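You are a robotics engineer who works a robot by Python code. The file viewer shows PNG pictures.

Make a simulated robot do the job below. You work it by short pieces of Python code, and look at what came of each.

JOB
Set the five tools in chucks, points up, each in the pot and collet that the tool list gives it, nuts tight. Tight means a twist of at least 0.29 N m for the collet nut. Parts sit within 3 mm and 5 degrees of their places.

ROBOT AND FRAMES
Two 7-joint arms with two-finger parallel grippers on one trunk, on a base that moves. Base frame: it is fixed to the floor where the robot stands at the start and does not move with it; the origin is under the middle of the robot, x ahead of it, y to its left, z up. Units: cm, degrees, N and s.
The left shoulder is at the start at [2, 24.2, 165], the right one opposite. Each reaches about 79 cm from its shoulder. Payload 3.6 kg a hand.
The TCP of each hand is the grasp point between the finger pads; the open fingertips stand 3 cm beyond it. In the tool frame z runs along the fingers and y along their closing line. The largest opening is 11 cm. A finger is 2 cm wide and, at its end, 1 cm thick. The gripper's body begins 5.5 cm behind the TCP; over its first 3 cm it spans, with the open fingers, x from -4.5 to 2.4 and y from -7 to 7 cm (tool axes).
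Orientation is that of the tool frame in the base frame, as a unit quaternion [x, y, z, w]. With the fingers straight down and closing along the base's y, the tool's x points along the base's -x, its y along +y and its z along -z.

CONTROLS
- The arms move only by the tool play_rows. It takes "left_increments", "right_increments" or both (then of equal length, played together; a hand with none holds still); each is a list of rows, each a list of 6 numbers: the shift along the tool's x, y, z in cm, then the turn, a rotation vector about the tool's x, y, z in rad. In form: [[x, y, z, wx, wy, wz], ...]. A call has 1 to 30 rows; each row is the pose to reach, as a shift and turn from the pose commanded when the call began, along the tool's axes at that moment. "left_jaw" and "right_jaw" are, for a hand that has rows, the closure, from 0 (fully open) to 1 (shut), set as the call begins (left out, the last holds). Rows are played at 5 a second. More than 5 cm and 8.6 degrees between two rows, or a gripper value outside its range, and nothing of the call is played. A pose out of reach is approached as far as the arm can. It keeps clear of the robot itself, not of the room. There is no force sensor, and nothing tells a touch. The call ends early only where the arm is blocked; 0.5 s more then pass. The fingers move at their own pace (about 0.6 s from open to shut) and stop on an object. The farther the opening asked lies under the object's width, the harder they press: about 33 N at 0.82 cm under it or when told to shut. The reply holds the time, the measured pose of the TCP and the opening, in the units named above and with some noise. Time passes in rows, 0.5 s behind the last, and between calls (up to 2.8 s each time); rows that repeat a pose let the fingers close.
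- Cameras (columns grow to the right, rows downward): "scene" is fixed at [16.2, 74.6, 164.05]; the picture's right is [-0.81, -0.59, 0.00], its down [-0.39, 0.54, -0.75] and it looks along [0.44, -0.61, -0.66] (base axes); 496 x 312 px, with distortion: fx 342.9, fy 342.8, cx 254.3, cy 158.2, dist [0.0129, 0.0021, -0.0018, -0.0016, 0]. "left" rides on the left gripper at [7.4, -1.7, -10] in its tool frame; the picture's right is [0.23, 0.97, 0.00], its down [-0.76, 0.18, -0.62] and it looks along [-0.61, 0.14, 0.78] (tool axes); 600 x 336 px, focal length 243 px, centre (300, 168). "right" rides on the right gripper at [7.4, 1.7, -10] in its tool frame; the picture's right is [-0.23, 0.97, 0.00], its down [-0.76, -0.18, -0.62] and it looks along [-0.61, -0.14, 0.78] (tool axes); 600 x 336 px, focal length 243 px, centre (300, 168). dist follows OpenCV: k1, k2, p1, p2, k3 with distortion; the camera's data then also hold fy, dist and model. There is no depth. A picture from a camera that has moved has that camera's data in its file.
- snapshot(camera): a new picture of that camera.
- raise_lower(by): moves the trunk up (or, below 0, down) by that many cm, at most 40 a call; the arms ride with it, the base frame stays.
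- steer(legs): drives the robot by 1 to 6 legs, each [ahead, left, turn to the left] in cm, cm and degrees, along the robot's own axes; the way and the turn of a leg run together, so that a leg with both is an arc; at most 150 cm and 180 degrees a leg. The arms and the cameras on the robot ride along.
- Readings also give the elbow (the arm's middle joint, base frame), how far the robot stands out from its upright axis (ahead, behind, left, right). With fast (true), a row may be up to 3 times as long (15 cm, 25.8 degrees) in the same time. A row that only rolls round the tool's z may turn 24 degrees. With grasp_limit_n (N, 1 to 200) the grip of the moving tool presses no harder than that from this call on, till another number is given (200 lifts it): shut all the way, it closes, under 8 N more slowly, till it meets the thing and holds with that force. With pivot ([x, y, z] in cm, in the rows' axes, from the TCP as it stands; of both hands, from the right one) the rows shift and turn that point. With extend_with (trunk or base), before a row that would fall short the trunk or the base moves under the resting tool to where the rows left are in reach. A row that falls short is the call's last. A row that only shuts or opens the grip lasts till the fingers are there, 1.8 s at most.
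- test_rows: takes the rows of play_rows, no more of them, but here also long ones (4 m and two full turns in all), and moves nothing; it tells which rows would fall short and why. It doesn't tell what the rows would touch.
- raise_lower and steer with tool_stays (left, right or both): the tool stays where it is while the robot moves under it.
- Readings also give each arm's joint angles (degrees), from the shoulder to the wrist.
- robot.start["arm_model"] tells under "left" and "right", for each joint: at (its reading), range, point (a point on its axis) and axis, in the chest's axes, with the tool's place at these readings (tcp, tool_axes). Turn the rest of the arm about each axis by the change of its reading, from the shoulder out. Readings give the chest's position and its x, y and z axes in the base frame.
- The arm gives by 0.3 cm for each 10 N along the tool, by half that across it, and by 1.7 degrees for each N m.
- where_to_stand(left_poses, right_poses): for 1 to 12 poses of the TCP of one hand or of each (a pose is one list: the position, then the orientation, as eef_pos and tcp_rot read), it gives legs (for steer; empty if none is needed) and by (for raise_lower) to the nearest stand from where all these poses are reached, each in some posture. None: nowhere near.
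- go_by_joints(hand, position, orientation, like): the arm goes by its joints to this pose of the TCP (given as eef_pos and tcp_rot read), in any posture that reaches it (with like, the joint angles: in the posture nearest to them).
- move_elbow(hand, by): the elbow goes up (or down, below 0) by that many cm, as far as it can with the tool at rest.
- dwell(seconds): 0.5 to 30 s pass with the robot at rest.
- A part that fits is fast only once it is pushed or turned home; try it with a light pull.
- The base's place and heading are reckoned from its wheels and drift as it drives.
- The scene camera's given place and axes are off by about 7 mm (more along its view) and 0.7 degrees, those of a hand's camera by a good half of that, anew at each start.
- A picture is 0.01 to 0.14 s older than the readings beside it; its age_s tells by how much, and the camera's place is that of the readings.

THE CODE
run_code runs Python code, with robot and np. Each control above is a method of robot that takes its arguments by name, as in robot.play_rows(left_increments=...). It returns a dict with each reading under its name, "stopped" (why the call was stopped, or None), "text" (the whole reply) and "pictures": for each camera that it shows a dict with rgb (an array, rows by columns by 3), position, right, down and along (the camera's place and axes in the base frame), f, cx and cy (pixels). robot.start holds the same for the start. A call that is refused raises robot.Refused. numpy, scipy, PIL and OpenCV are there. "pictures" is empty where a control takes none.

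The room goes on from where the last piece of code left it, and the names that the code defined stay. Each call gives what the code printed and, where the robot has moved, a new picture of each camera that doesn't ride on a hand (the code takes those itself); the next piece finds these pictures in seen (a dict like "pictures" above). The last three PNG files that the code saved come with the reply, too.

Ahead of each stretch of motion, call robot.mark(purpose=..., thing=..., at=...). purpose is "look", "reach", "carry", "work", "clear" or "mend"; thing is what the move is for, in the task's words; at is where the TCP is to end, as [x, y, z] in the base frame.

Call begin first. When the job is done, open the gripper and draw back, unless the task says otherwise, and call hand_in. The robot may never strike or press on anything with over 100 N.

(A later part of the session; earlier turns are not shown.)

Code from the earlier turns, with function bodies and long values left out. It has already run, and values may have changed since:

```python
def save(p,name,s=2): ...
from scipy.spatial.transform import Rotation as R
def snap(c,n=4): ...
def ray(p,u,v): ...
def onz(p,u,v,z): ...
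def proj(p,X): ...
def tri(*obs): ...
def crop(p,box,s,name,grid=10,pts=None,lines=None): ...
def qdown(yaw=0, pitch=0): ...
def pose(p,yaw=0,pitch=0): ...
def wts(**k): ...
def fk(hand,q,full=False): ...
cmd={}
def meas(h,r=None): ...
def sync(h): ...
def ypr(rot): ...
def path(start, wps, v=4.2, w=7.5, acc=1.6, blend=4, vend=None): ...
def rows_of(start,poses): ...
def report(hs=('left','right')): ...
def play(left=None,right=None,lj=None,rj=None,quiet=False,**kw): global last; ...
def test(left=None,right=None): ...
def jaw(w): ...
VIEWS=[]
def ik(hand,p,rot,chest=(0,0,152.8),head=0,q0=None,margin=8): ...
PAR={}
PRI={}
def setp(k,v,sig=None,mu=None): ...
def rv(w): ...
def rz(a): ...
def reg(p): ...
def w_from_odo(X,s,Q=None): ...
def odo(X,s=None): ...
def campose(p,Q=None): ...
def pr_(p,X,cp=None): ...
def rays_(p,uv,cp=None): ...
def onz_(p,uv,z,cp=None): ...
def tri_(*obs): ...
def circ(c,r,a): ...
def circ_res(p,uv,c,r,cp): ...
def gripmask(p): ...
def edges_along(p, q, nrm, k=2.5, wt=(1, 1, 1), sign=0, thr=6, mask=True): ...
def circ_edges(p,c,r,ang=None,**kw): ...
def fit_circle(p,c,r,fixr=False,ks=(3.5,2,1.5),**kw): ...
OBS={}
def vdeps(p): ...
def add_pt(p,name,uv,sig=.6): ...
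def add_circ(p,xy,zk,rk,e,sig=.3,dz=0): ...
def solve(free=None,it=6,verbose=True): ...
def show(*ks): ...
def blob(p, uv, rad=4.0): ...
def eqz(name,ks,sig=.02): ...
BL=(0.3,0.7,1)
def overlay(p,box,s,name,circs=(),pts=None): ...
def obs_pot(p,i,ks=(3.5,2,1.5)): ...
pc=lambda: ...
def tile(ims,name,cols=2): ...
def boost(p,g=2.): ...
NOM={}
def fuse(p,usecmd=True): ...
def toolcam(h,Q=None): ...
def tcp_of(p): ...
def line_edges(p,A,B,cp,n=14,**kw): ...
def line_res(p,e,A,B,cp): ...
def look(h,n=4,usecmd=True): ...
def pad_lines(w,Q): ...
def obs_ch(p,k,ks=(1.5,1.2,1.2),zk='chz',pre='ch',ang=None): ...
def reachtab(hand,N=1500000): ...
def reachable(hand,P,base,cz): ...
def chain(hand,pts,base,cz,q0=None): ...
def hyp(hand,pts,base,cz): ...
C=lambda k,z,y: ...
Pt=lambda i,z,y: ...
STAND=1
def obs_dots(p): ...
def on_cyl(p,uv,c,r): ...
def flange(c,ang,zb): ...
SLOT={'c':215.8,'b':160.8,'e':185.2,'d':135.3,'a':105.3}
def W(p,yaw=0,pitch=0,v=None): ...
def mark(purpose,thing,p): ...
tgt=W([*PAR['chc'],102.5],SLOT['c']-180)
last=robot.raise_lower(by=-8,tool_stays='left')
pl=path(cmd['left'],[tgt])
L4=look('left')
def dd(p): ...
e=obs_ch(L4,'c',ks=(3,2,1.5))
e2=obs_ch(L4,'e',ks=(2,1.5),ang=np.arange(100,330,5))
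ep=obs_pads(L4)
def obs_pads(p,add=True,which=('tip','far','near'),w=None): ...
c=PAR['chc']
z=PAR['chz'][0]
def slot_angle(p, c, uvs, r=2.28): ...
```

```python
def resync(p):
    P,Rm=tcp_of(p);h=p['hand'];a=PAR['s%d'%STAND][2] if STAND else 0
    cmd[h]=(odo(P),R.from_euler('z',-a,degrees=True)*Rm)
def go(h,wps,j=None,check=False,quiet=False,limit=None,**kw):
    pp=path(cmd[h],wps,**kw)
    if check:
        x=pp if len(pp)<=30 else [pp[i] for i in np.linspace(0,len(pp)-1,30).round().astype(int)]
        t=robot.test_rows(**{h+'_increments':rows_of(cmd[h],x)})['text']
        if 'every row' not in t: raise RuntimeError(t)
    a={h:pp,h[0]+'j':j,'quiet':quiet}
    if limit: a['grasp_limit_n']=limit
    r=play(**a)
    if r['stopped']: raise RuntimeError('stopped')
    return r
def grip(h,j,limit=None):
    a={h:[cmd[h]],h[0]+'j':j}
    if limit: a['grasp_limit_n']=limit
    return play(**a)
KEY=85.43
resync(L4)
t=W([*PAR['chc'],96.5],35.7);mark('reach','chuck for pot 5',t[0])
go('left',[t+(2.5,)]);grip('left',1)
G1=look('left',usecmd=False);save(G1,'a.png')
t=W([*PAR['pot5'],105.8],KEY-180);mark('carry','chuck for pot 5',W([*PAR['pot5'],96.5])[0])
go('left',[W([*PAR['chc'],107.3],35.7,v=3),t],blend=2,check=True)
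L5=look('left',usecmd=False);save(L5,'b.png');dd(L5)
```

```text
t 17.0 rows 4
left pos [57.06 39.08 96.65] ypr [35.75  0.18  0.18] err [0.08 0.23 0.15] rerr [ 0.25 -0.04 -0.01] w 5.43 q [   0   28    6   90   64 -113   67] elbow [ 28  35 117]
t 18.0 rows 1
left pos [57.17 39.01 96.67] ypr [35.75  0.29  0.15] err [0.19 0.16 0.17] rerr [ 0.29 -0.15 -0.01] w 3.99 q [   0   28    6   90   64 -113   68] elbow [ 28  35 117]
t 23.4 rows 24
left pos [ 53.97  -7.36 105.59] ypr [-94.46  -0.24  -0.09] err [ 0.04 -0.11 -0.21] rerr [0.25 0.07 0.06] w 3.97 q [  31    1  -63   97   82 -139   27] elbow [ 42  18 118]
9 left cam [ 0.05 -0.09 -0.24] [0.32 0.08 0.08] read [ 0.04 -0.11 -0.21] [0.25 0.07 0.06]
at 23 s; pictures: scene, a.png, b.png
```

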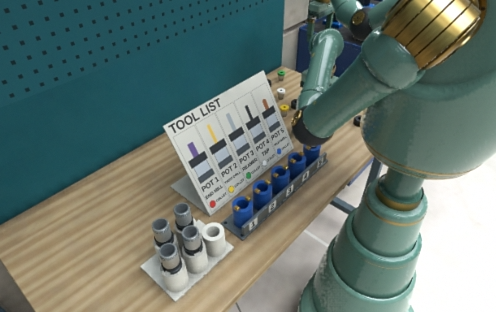

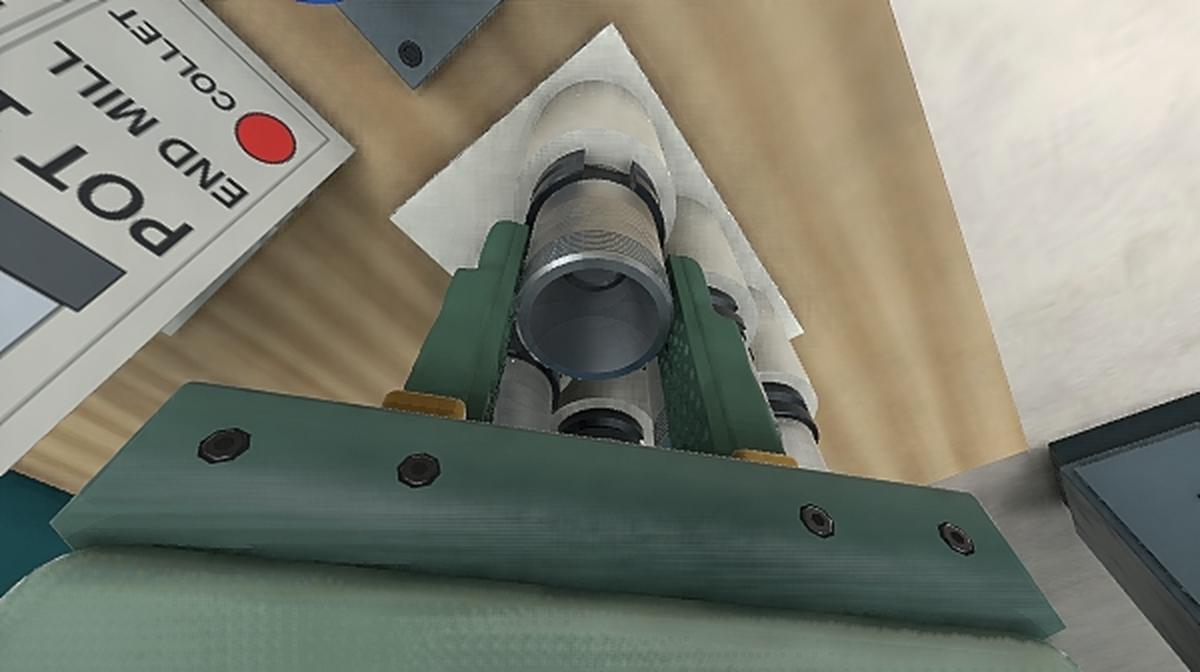

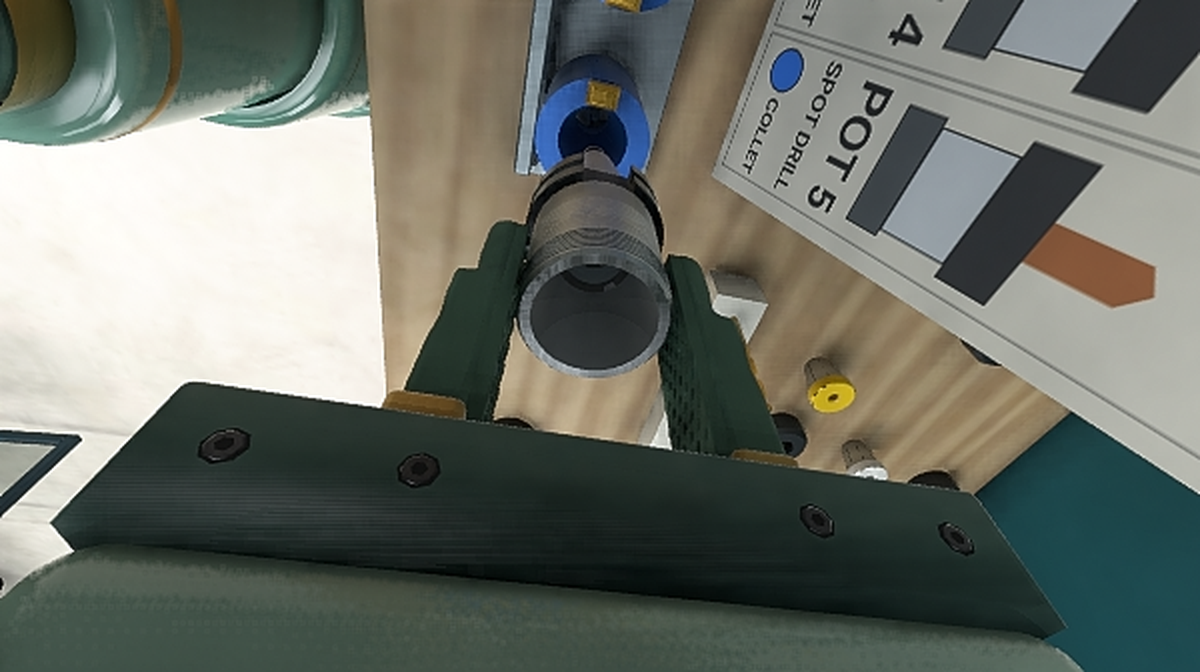

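```python
def toolview(p):
    # a copy of the view whose "world" is the tool frame turned z-up: (x,y,z)->(-x,y,-z)
    h=p['hand'];F=np.diag([-1.,1,-1]);t,M=NOM[h]
    q={k:p[k] for k in('rgb','f','cx','cy','hand','w')};q.update(position=F@t,M=F@M,id=999,stand=0,tcp=(np.zeros(3),qdown()));PAR['v999']=np.zeros(6)
    if 'mask' in p: q['mask']=p['mask']
    return q
def held_circle(p,z,r,c=(0,0),**kw):
    q=toolview(p);f=fit_circle(q,[*c,z],r,**kw);return f
for p in (G1,L5):
    for z in (.0,.15,.3):
        f=held_circle(p,z,1.618,sign=1,ks=(4,2,1.5),mask=False);print(p['id'],f[0],round(f[1],3),len(f[2]),round(f[3],2))
ang=[a for a in range(0,360,4) if 25<abs((a-KEY+180)%360-180)<100]
f=fit_circle(L5,np.r_[PAR['pot5'],PAR['potz']],PAR['potri'][0],wt=BL,sign=1,ang=ang);print(f[0],f[1],len(f[2]),f[3],PAR['pot5'])
add_circ(L5,'pot5','potz','potri',f[2]);obs_dots(L5);add_pt(L5,'yeltop',(416,198.5),.7)
e=obs_ch(G1,'c',ks=(4,2,1.5));obs_dots(G1);add_pt(G1,'screwA',(204.3,26.3),.7)
solve();show('cam_left','s1','v%d'%G1['id'],'v%d'%L5['id'],'chz','potz','chc','pot5','pot1')
q=toolview(L5)
print(slot_angle.__name__,onz_(q,np.array([(291.8,74.3),(316,80.5)]),-6.35))
a=crop(boost(L5,1.3),(240,10,350,200),6,None,pts=f[2],lines=[pr_(L5,circ(np.r_[PAR['pot5'],PAR['potz']],PAR['potri'][0],np.arange(0,361,5)))])
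b=crop(boost(L5,2.3),(240,10,350,200),6,None)
tile([a,b],'a.png')
```

```text
8 [0.08 0.04 0.  ] 1.778 32 0.58
8 [-0.03  0.01  0.15] 1.754 30 0.49
8 [-0.15 -0.01  0.3 ] 1.72 30 0.49
9 [-0.19  0.    0.  ] 1.637 45 0.24
9 [-0.29 -0.02  0.15] 1.612 45 0.23
9 [-0.04 -0.01  0.3 ] 1.576 24 0.71
[53.98 -7.22 90.2 ] 1.7351357335487065 37 0.15559004797054912 [54.06 -7.18]
9 dblu [-1.26  0.1 ]; 
8 c [57.17 38.97 96.78] 1.618 28 0.22
8 dred [0.46 0.71]; 
rms 0.31 worst [(0.9, (-2, 'blutop')), (0.8, (2, 'che', 'chri')), (0.7, (1, 'blockd')), (0.7, (2, 'cha', 'chri')), (0.6, (2, 'chd', 'chri'))]
  cam_left [0.401, 0.03, 0.511, 0.171, 0.019, 0.162] +- [0.077, 0.048, 0.038, 0.013, 0.05, 0.07]
  s1 [0.143, 0.078, -0.028] +- [0.05, 0.046, 0.053]
  v8 [-0.001, 0.007, -0.006, -0.019, -0.033, -0.024] +- [0.056, 0.055, 0.057, 0.026, 0.026, 0.031]
  v9 [0.006, -0.024, -0.003, 0.023, 0.012, 0.005] +- [0.058, 0.058, 0.058, 0.034, 0.034, 0.038]
  chz [96.815] +- [0.094]
  potz [90.19] +- [0.096]
  chc [57.117, 38.916] +- [0.052, 0.03]
  pot5 [54.023, -7.186] +- [0.053, 0.04]
  pot1 [56.772, 27.093] +- [0.053, 0.036]
slot_angle [[-2.34 -0.82 -6.35]
 [-2.29  0.82 -6.35]]
at 23 s; pictures: a.png
```

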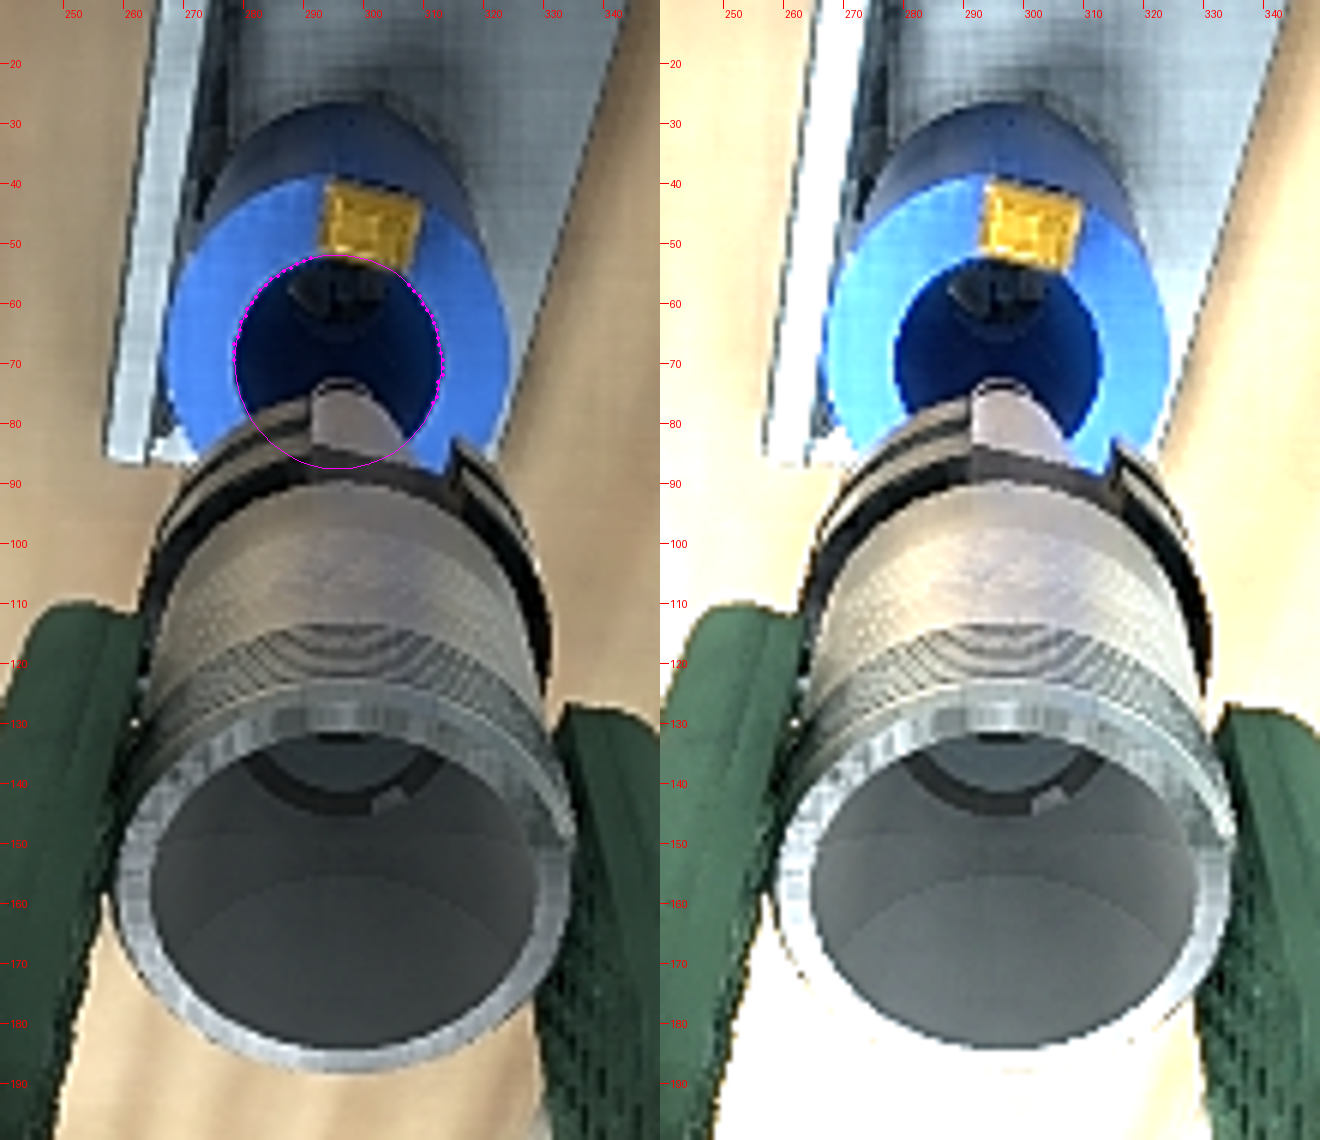

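```python
resync(L5)
off=np.array([-.27,-.02,.12]);yaw=KEY-180
def tcp_for(X,off,yaw): return np.array(X,float)-rz(yaw)@off
T=tcp_for([*PAR['pot5'],96.75],off,yaw)
go('left',[W(T+[0,0,7],yaw,v=2),W(T+[0,0,1.5],yaw,v=2.5),W(T,yaw,v=.8)],blend=.8)
L6=look('left',usecmd=False);dd(L6);crop(boost(L6,1.3),(200,10,400,200),6,'a.png')
f=held_circle(L6,.12,1.618,c=(-.27,0),sign=1,ks=(2,1.5),mask=False);print(f[0],f[1],f[3])
```

```text
t 25.0 rows 7
left pos [53.8  -7.42 96.78] ypr [-94.46   0.09  -0.24] err [-0.08  0.1   0.15] rerr [-0.07  0.25  0.08] w 3.97 q [  28    2  -67   83   62 -113    8] elbow [ 41  19 117]
10 left cam [0.15 0.05 0.1 ] [-0.17  0.23  0.1 ] read [-0.08  0.1   0.15] [-0.07  0.25  0.08]
[-0.28 -0.03  0.12] 1.5949370340036246 0.14857570395675207
at 25 s; pictures: scene, a.png
```

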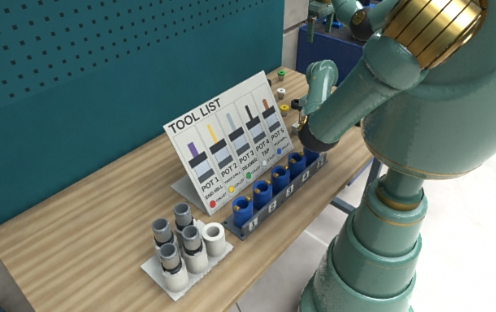

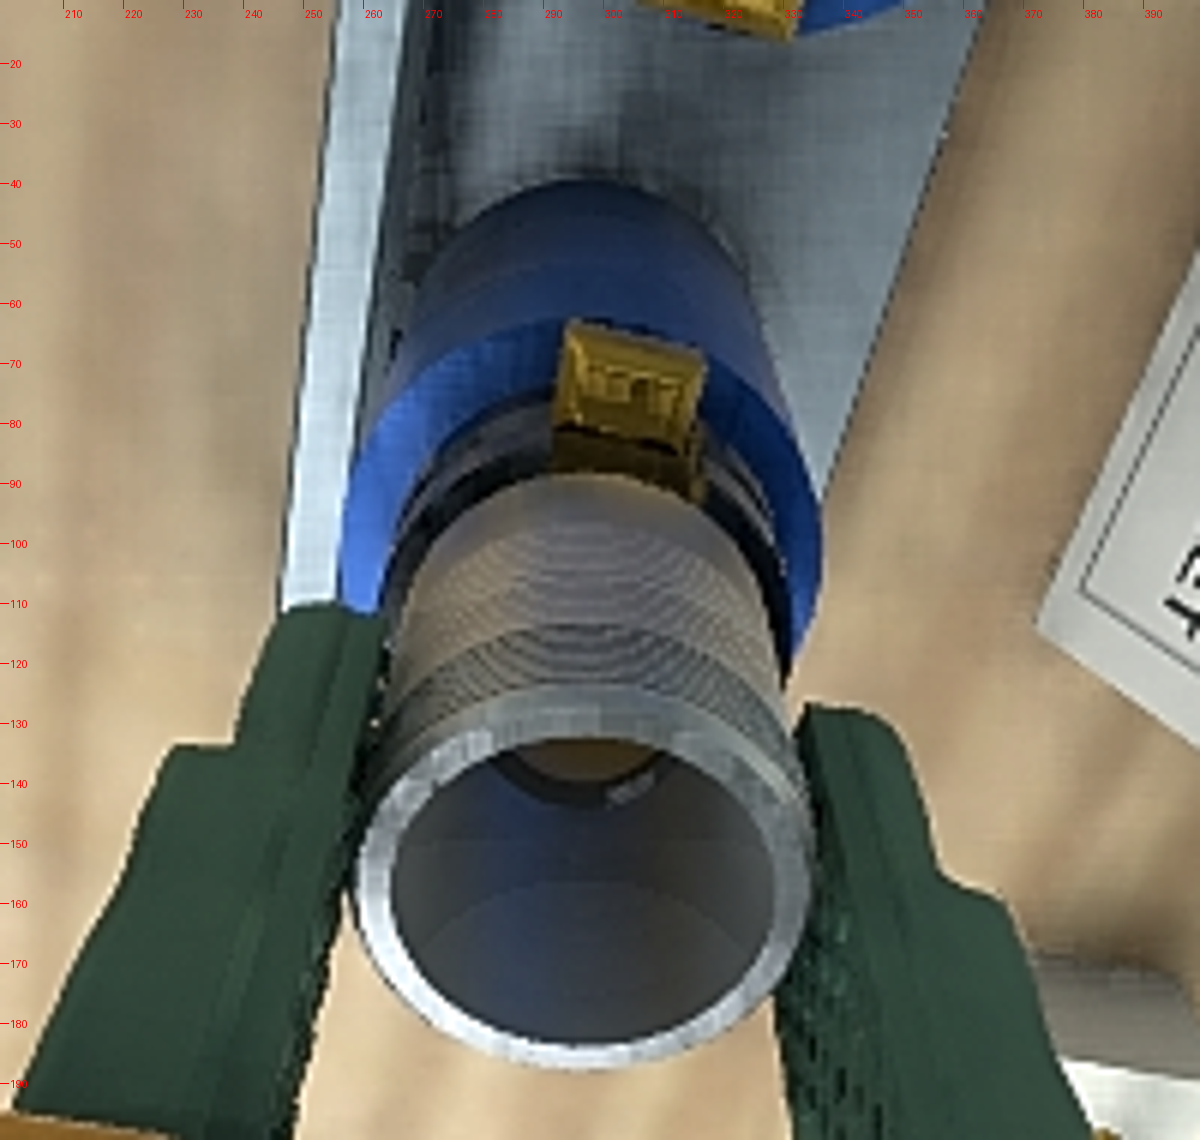

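```python
mark('work','chuck in pot 5',W(T)[0])
go('left',[W(T+[0,0,-.6],yaw,v=.5)])
L7=look('left',usecmd=False);dd(L7)
f=held_circle(L7,.12,1.618,c=(-.27,0),sign=1,ks=(2,1.5),mask=False);print(f[0],f[1],f[3])
tile([crop(boost(p,1.3),(240,30,350,200),6,None) for p in (L6,L7)],'a.png')
```

```text
t 25.6 rows 2
left pos [53.78 -7.42 96.77] ypr [-94.62   0.08  -0.08] err [-0.1   0.1   0.74] rerr [-0.08  0.08 -0.08] w 3.97 q [  28    1  -67   82   62 -113    8] elbow [ 41  18 117]
11 left cam [0.02 0.08 0.85] [-0.19  0.04  0.06] read [-0.1   0.1   0.74] [-0.08  0.08 -0.08]
[-0.28 -0.03  0.12] 1.5948294762578468 0.13407068821034232
at 26 s; pictures: scene, a.png
```

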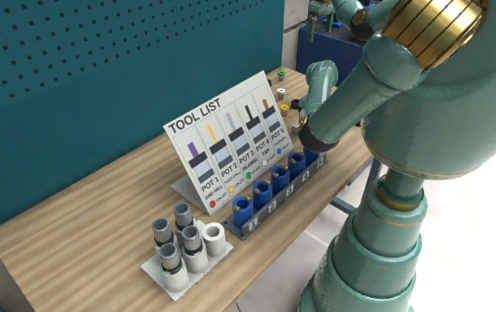

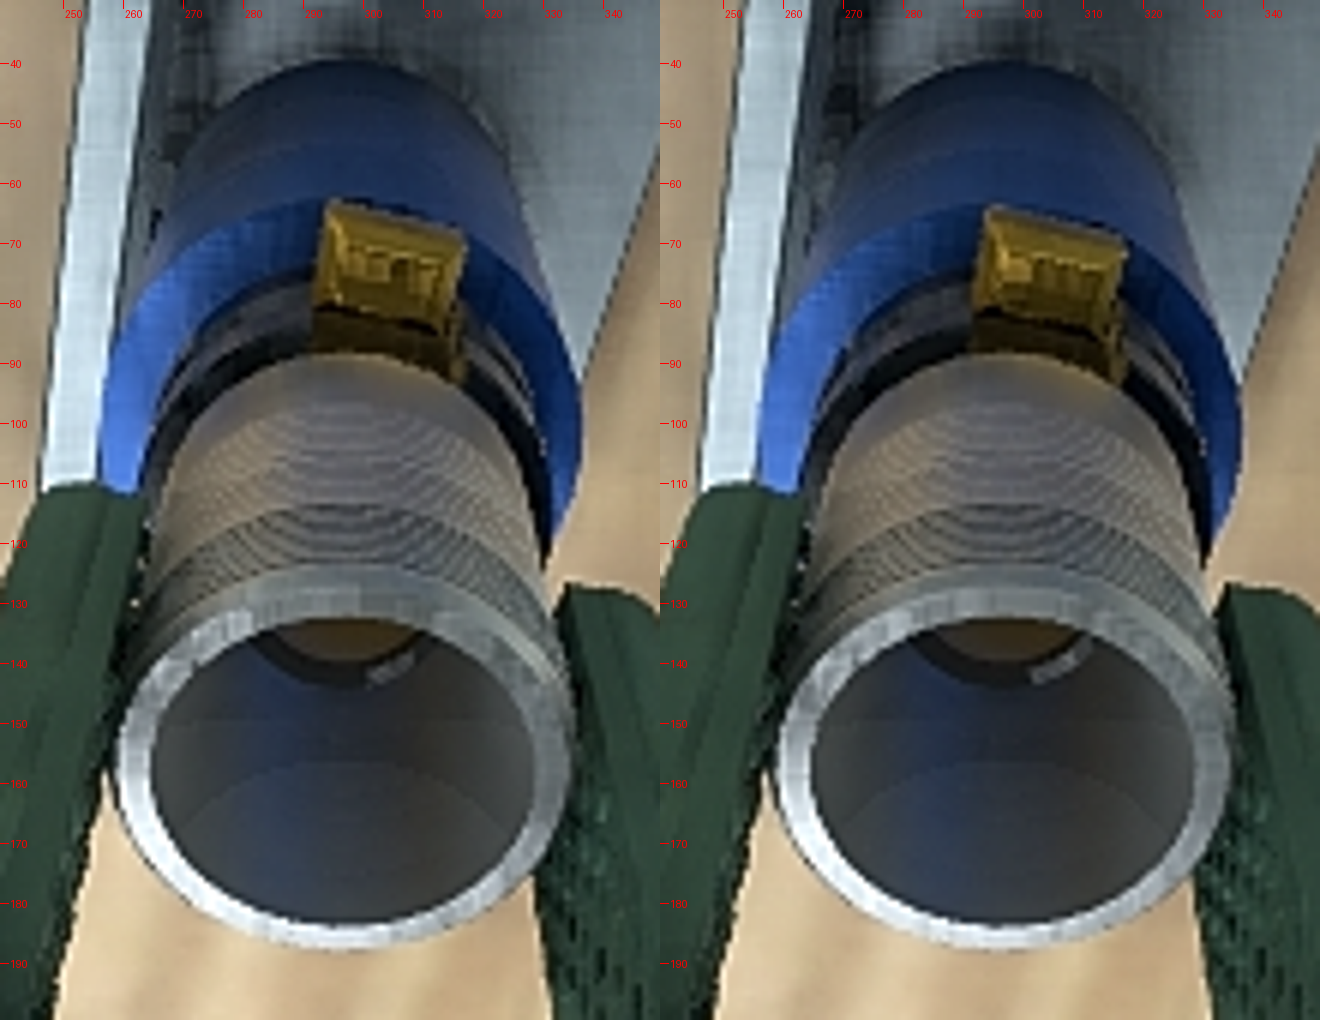

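```python
def release_go(h,j,unload,wps,hold=2,check=True,**kw):
    st=cmd[h];pre=[unload]*hold;pp=pre+path(unload,wps,**kw)
    if check:
        x=pp if len(pp)<=30 else [pp[i] for i in np.linspace(0,len(pp)-1,30).round().astype(int)]
        t=robot.test_rows(**{h+'_increments':rows_of(cmd[h],x)})['text']
        if 'every row' not in t: raise RuntimeError(t)
    r=play(**{h:pp,h[0]+'j':j})
    if r['stopped']: raise RuntimeError('stopped')
def up(pz,dz): return (pz[0]+[0,0,dz],pz[1])+tuple(pz[2:])
k='e';y=SLOT[k]-180
mark('reach','chuck for pot 4',W([*PAR['ch'+k],96.5])[0])
u=up(cmd['left'],.7)
release_go('left',jaw(5.4),u,[up(u,7.5),W([*PAR['ch'+k],105.5],y),W([*PAR['ch'+k],101.5],y,v=2)],blend=[2.5,2])
L8=look('left',usecmd=False);dd(L8);save(L8,'a.png')
e=obs_ch(L8,k,ks=(3,2,1.5));obs_dots(L8);solve();show('ch'+k,'v%d'%L8['id'])
crop(L8,(225,30,365,170),8,'b.png',pts=e,lines=[pr_(L8,l) for l in flange(PAR['ch'+k],SLOT[k],90.35)])
```

```text
t 30.5 rows 22
left pos [ 64.43  41.71 101.5 ] ypr [ 5.27 -0.11  0.12] err [0.09 0.17 0.  ] rerr [0.11 0.12 0.04] w 5.4 q [  19   43  -16   78   80 -107   42] elbow [ 36  41 124]
12 left cam [ 0.02  0.4  -0.06] [0.04 0.13 0.14] read [0.09 0.17 0.  ] [0.11 0.12 0.04]
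12 e [64.58 41.68 96.82] 1.617 40 0.16
12 dred [0.59 0.51]; 
rms 0.31 worst [(0.9, (2, 'che', 'chri')), (0.8, (-2, 'blutop')), (0.7, (1, 'blockd')), (0.7, (2, 'cha', 'chri')), (0.6, (7, 'pad', (-1, 'far')))]
  che [64.555, 41.614] +- [0.062, 0.033]
  v12 [-0.013, -0.002, 0.007, -0.028, -0.044, -0.026] +- [0.055, 0.057, 0.058, 0.026, 0.023, 0.032]
at 30 s; pictures: scene, a.png, b.png
```

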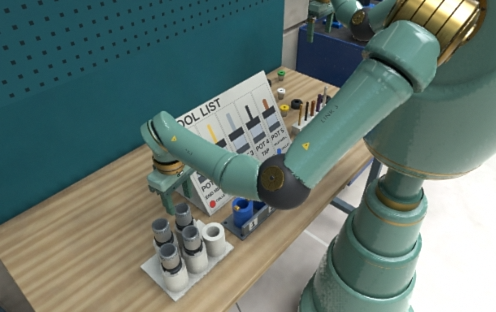

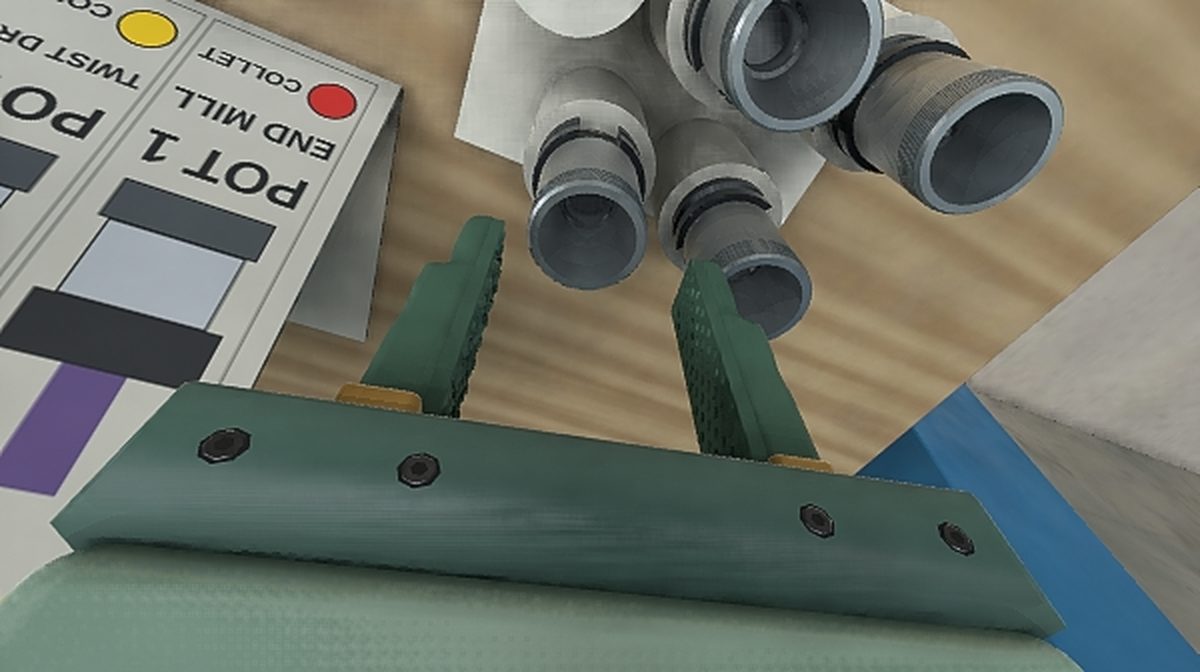

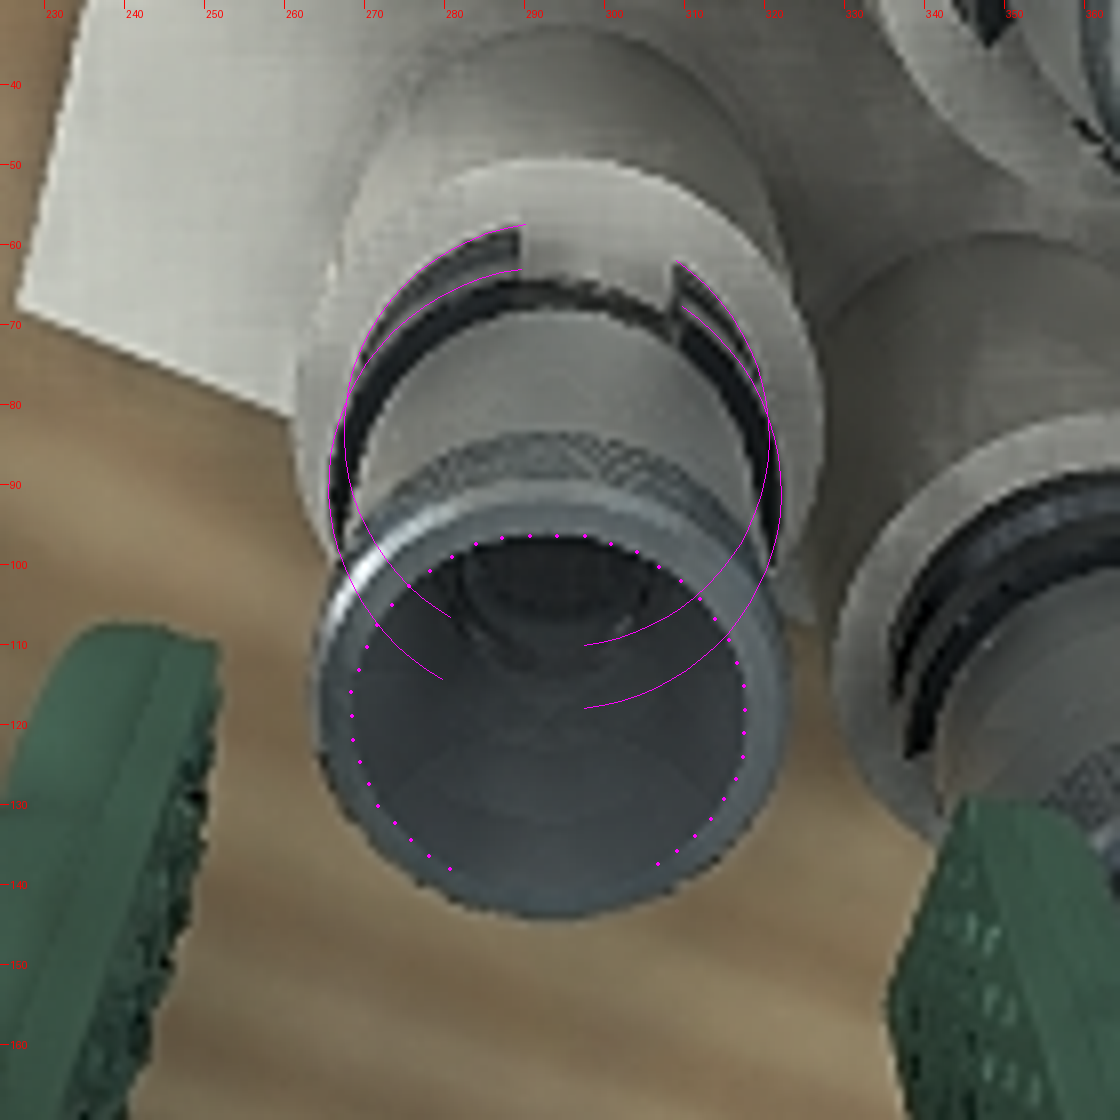

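```python
def reg(p):
    M=np.array([p['right'],p['down'],p['along']]).T; U,_,Vt=np.linalg.svd(M); p['M']=U@Vt
    p.setdefault('stand',STAND if p['hand']!='scene' else 0)
    if p['hand']!='scene': setp('v%d'%p['id'],np.zeros(6),[.06]*3+[.07]*3)
for p in VIEWS: PRI['v%d'%p['id']]=(np.zeros(6),np.array([.06]*3+[.07]*3))
for kk in('a','e'): OBS.pop((2,'ch'+kk,'chri'),None)
obs_ch(L8,'a',ks=(3,2,1.5));obs_ch(L8,'b',ks=(3,2,1.5));obs_ch(L8,'d',ks=(2,1.5),ang=np.arange(30,200,4))
solve();show('cam_left','chz','cha','chb','chd','che','v%d'%L8['id'])
sa=slot_angle(L8,PAR['che'],[(289.4,57.7),(308.7,62)]);print(sa);SLOT['e']=sa[2].mean()
def pick_chuck(k,i,p):
    resync(p);y=SLOT[k]-180
    go('left',[W([*PAR['ch'+k],96.6],y,v=2.5)]);grip('left',1)
    assert 3.7<last['left_width']<4.2
    mark('carry','chuck for pot %d'%i,W([*PAR['pot%d'%i],96.7])[0])
    go('left',[W([*PAR['ch'+k],107.3],y,v=3),W([*PAR['pot%d'%i],107.3],KEY-180),W([*PAR['pot%d'%i],104.5],KEY-180,v=2)],blend=[2,1.4],check=True)
    p=look('left',usecmd=False);dd(p)
    ang=[a for a in range(0,360,4) if 25<abs((a-KEY+180)%360-180)<90]
    f=fit_circle(p,np.r_[PAR['pot%d'%i],PAR['potz']],PAR['potri'][0],wt=BL,sign=1,ang=ang);print(f[0],f[1],len(f[2]),f[3],PAR['pot%d'%i])
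    add_circ(p,'pot%d'%i,'potz','potri',f[2]);obs_dots(p);solve()
    hc=held_circle(p,.15,1.61,c=(-.1,0),sign=1,ks=(4,2,1.5),mask=False,fixr=True);print('held',hc[0],len(hc[2]),hc[3])
    q=toolview(p)
    crop(boost(p,1.4),(230,10,360,200),6,'a.png',pts=np.vstack([f[2],hc[2]]),lines=[pr_(q,l) for l in flange(hc[0][:2],180,-6.3)])
    return p,hc[0]
L9,off=pick_chuck('e',4,L8)
```

```text
12 a [58.2  52.05 96.8 ] 1.621 48 0.15
12 b [57.66 45.48 96.8 ] 1.62 36 0.16
12 d [65.09 48.19 96.8 ] 1.62 38 0.17
rms 0.29 worst [(0.7, (2, 'chd', 'chri')), (0.7, (-2, 'blutop')), (0.7, (1, 'blockd')), (0.6, (-1, 'drillbase')), (0.6, (7, 'pad', (-1, 'far')))]
  cam_left [0.379, 0.041, 0.497, 0.168, 0.013, 0.17] +- [0.079, 0.05, 0.04, 0.013, 0.05, 0.07]
  chz [96.769] +- [0.097]
  cha [58.218, 52.073] +- [0.071, 0.062]
  chb [57.684, 45.5] +- [0.067, 0.049]
  chd [65.105, 48.195] +- [0.083, 0.055]
  che [64.585, 41.625] +- [0.079, 0.048]
  v12 [-0.025, 0.012, -0.005, -0.025, -0.031, -0.025] +- [0.052, 0.056, 0.051, 0.038, 0.036, 0.034]
(np.float64(0.0009460948063773067), np.float64(90.19999999999797), array([206.88, 165.39]), array([2.28, 2.28]), np.float64(1.6159796058231124))
t 31.8 rows 4
left pos [64.35 41.46 96.51] ypr [5.73 0.13 0.34] err [-0.06 -0.13 -0.09] rerr [ 0.35 -0.1  -0.44] w 5.4 q [ 19  39 -18  69  72 -98  35] elbow [ 36  39 122]
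t 32.5 rows 1
left pos [64.26 41.57 96.62] ypr [ 6.07  0.34 -0.02] err [-0.15 -0.02  0.02] rerr [ 0.02 -0.34 -0.1 ] w 3.99 q [ 19  40 -18  70  72 -97  36] elbow [ 36  40 122]
t 37.1 rows 21
left pos [ 54.42   1.21 104.76] ypr [-94.78   0.17  -0.16] err [-0.17 -0.13  0.26] rerr [-0.16  0.17 -0.25] w 3.99 q [  28   16  -59  108   83 -135   21] elbow [ 41  26 118]
13 left cam [-0.21 -0.03  0.19] [-0.14  0.16 -0.11] read [-0.17 -0.13  0.26] [-0.16  0.17 -0.25]
[54.64  1.38 90.17] 1.7457416775350438 33 0.14197475553908767 [54.74  1.38]
13 dblu [-0.52 -0.39]; 
rms 0.29 worst [(0.7, (2, 'chd', 'chri')), (0.7, (1, 'blockd')), (0.7, (-2, 'blutop')), (0.6, (7, 'pad', (-1, 'far'))), (0.6, (-1, 'drillbase'))]
held [-0.03 -0.01  0.15] 48 0.2228142519200371
at 37 s; pictures: scene, a.png
```

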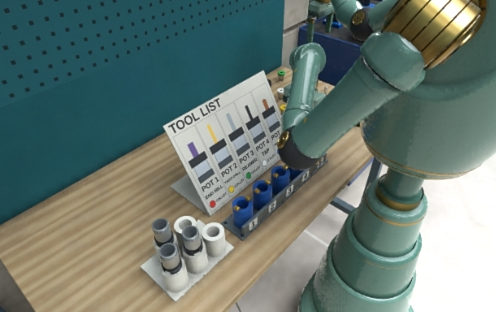

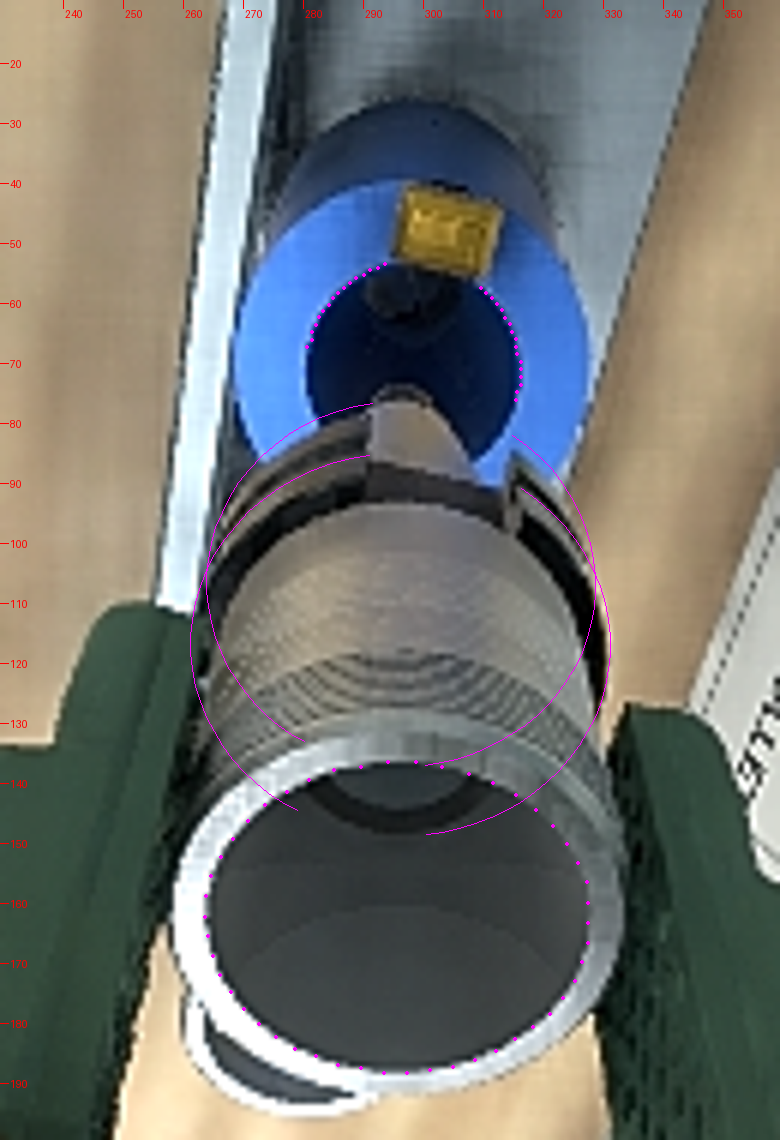

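```python
def seat_chuck(i,p,off):
    resync(p);yaw=KEY-180
    T=tcp_for([*PAR['pot%d'%i],96.8],off,yaw)
    go('left',[W(T+[0,0,6],yaw,v=2),W(T+[0,0,1.5],yaw,v=2.5),W(T+[0,0,-.45],yaw,v=.8)],blend=.8)
    q=look('left',usecmd=False);dd(q)
    hc=held_circle(q,.15,1.61,c=off[:2],sign=1,ks=(3,2,1.5),mask=False,fixr=True);ztop=tcp_of(q)[0][2]+off[2];print('held',hc[0],'top z',ztop)
    crop(boost(q,1.4),(230,10,360,200),4,'c.png')
    assert ztop<97.1 and np.linalg.norm(hc[0][:2]-off[:2])<.12
def hover_chuck(k,i):
    y=SLOT[k]-180
    mark('reach','chuck for pot %d'%i,W([*PAR['ch'+k],96.6])[0])
    u=up(cmd['left'],.5)
    release_go('left',jaw(5.4),u,[up(u,7.5),W([*PAR['ch'+k],105],y),W([*PAR['ch'+k],101.5],y,v=2)],blend=[2.5,1.7])
    p=look('left',usecmd=False);dd(p)
    e=obs_ch(p,k,ks=(3,2,1.5));obs_dots(p);solve();show('ch'+k,'v%d'%p['id'])
    crop(p,(235,30,355,160),8,'b.png',pts=e,lines=[pr_(p,l) for l in flange(PAR['ch'+k],SLOT[k],90.25)])
    return p
seat_chuck(4,L9,off)
L10=hover_chuck('b',3)
```

```text
t 38.8 rows 7
left pos [54.48  1.32 96.8 ] ypr [-94.78  -0.17   0.16] err [-0.09  0.01  0.6 ] rerr [ 0.16 -0.17 -0.24] w 3.99 q [  24   14  -61   94   65 -114    3] elbow [ 39  26 117]
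14 left cam [ 0.09 -0.07  0.42] [ 0.14  0.05 -0.12] read [-0.09  0.01  0.6 ] [ 0.16 -0.17 -0.24]
held [-0.03 -0.02  0.15] top z 96.86032372857852
t 43.1 rows 19
left pos [ 57.31  45.5  101.4 ] ypr [-19.34   0.09   0.13] err [-0.19  0.04 -0.1 ] rerr [ 0.09 -0.13 -0.17] w 5.38 q [  3  56 -13  88  85 -96  16] elbow [ 29  46 127]
15 left cam [-0.04  0.08 -0.06] [ 0.08 -0.17 -0.17] read [-0.19  0.04 -0.1 ] [ 0.09 -0.13 -0.17]
15 b [57.66 45.5  96.77] 1.622 43 0.16
15 dred [ 0.12 -0.16]; 15 dyel [ 0.18 -0.32]; 15 dgrn [ 0.31 -0.39]; 
rms 0.29 worst [(0.7, (2, 'chd', 'chri')), (0.7, (-2, 'blutop')), (0.7, (1, 'blockd')), (0.6, (7, 'pad', (-1, 'far'))), (0.6, (-1, 'drillbase'))]
  chb [57.685, 45.498] +- [0.064, 0.048]
  v15 [-0.02, -0.001, -0.003, 0.012, 0.002, 0.025] +- [0.051, 0.056, 0.049, 0.035, 0.037, 0.042]
at 43 s; pictures: scene, c.png, b.png
```

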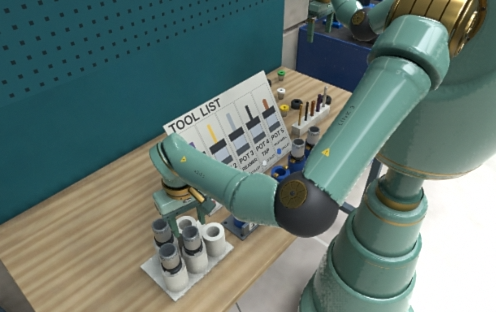

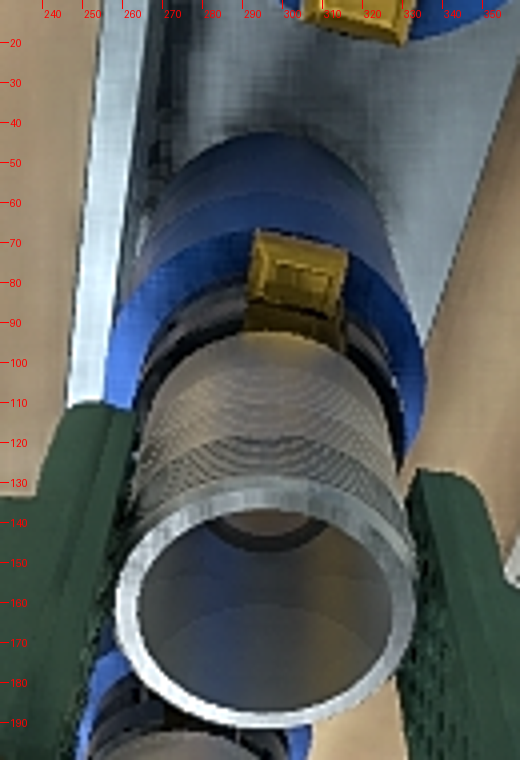

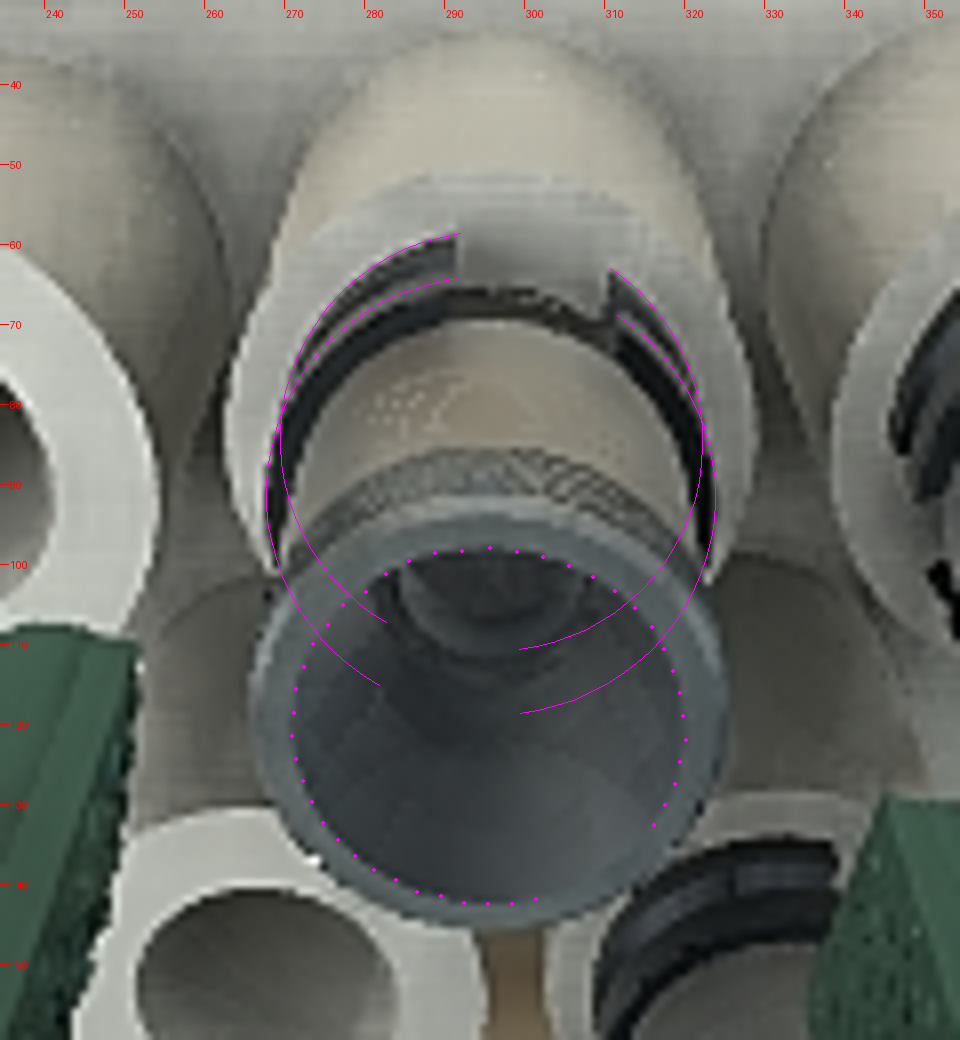

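```python
L11,off=pick_chuck('b',3,L10)
```

```text
t 44.4 rows 4
left pos [57.72 45.52 96.73] ypr [-18.89  -0.02   0.11] err [0.23 0.06 0.13] rerr [ 0.11 -0.02  0.28] w 5.38 q [  5  50 -15  80  78 -91  10] elbow [ 30  44 124]
t 44.9 rows 1
left pos [57.72 45.55 96.73] ypr [-18.89  -0.04   0.23] err [0.23 0.09 0.13] rerr [ 0.23 -0.04  0.28] w 3.97 q [  5  50 -15  80  78 -91  10] elbow [ 30  44 124]
t 48.7 rows 17
left pos [ 55.51   9.91 104.39] ypr [-94.46   0.08   0.08] err [ 0.26 -0.01 -0.11] rerr [-0.08 -0.08  0.08] w 3.97 q [  23   27  -50  113   83 -132   10] elbow [ 38  32 119]
16 left cam [ 0.45 -0.11 -0.01] [ 0.06 -0.12  0.21] read [ 0.26 -0.01 -0.11] [-0.08 -0.08  0.08]
[55.45  9.88 90.17] 1.7516668552021073 32 0.15560363016022916 [55.42  9.96]
16 dgrn [0.04 0.43]; 
rms 0.29 worst [(0.7, (2, 'chd', 'chri')), (0.7, (-2, 'blutop')), (0.7, (1, 'blockd')), (0.6, (7, 'pad', (-1, 'far'))), (0.6, (-1, 'drillbase'))]
held [-0.25 -0.02  0.15] 48 0.21148785247771715
at 49 s; pictures: scene, a.png
```

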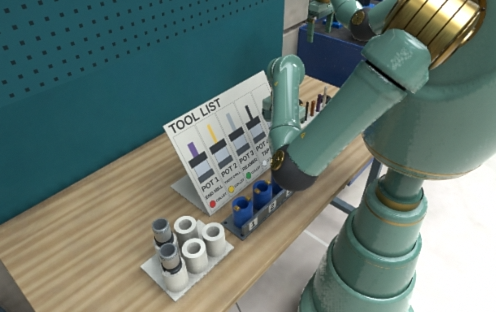

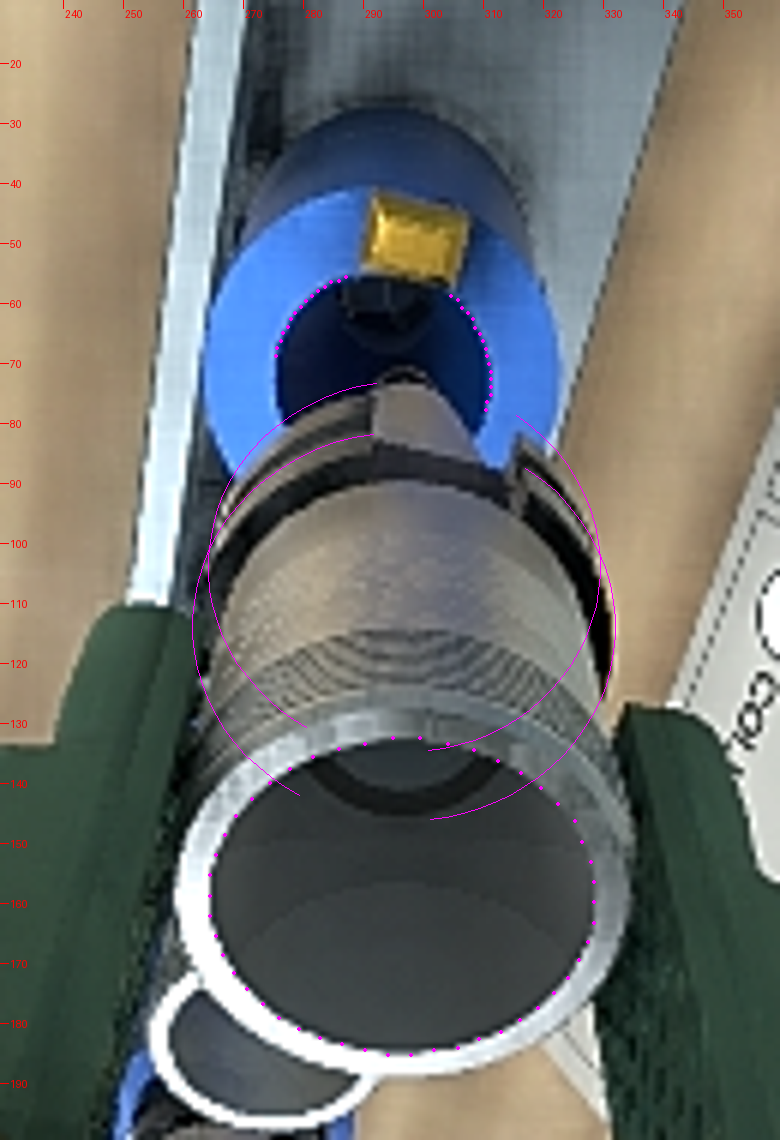

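```python
seat_chuck(3,L11,off)
L12=hover_chuck('d',2)
```

```text
t 50.5 rows 7
left pos [55.18  9.74 96.73] ypr [-94.46   0.08  -0.08] err [-0.08  0.07  0.53] rerr [-0.08  0.08  0.08] w 3.97 q [  18   25  -52  101   66 -113   -6] elbow [ 36  31 117]
17 left cam [-0.   -0.05  0.53] [ 0.08 -0.    0.21] read [-0.08  0.07  0.53] [-0.08  0.08  0.08]
held [-0.25 -0.02  0.15] top z 96.8798194035
t 55.1 rows 18
left pos [ 64.8   48.22 101.76] ypr [-44.52  -0.11  -0.04] err [-0.11  0.07  0.26] rerr [0.04 0.11 0.15] w 5.38 q [  24   48  -19   66   82 -101  -20] elbow [ 37  43 126]
18 left cam [-0.03  0.03  0.19] [0.11 0.02 0.27] read [-0.11  0.07  0.26] [0.04 0.11 0.15]
18 d [65.25 48.13 96.77] 1.622 48 0.16
18 dyel [0.09 0.78]; 18 dblu [0.21 0.41]; 
rms 0.29 worst [(0.8, (2, 'chd', 'chri')), (0.7, (1, 'blockd')), (0.7, (-2, 'blutop')), (0.6, (7, 'pad', (-1, 'far'))), (0.6, (-1, 'drillbase'))]
  chd [65.117, 48.192] +- [0.071, 0.05]
  v18 [-0.01, 0.001, 0.017, -0.091, 0.042, -0.05] +- [0.047, 0.059, 0.047, 0.035, 0.04, 0.043]
at 55 s; pictures: scene, c.png, b.png
```

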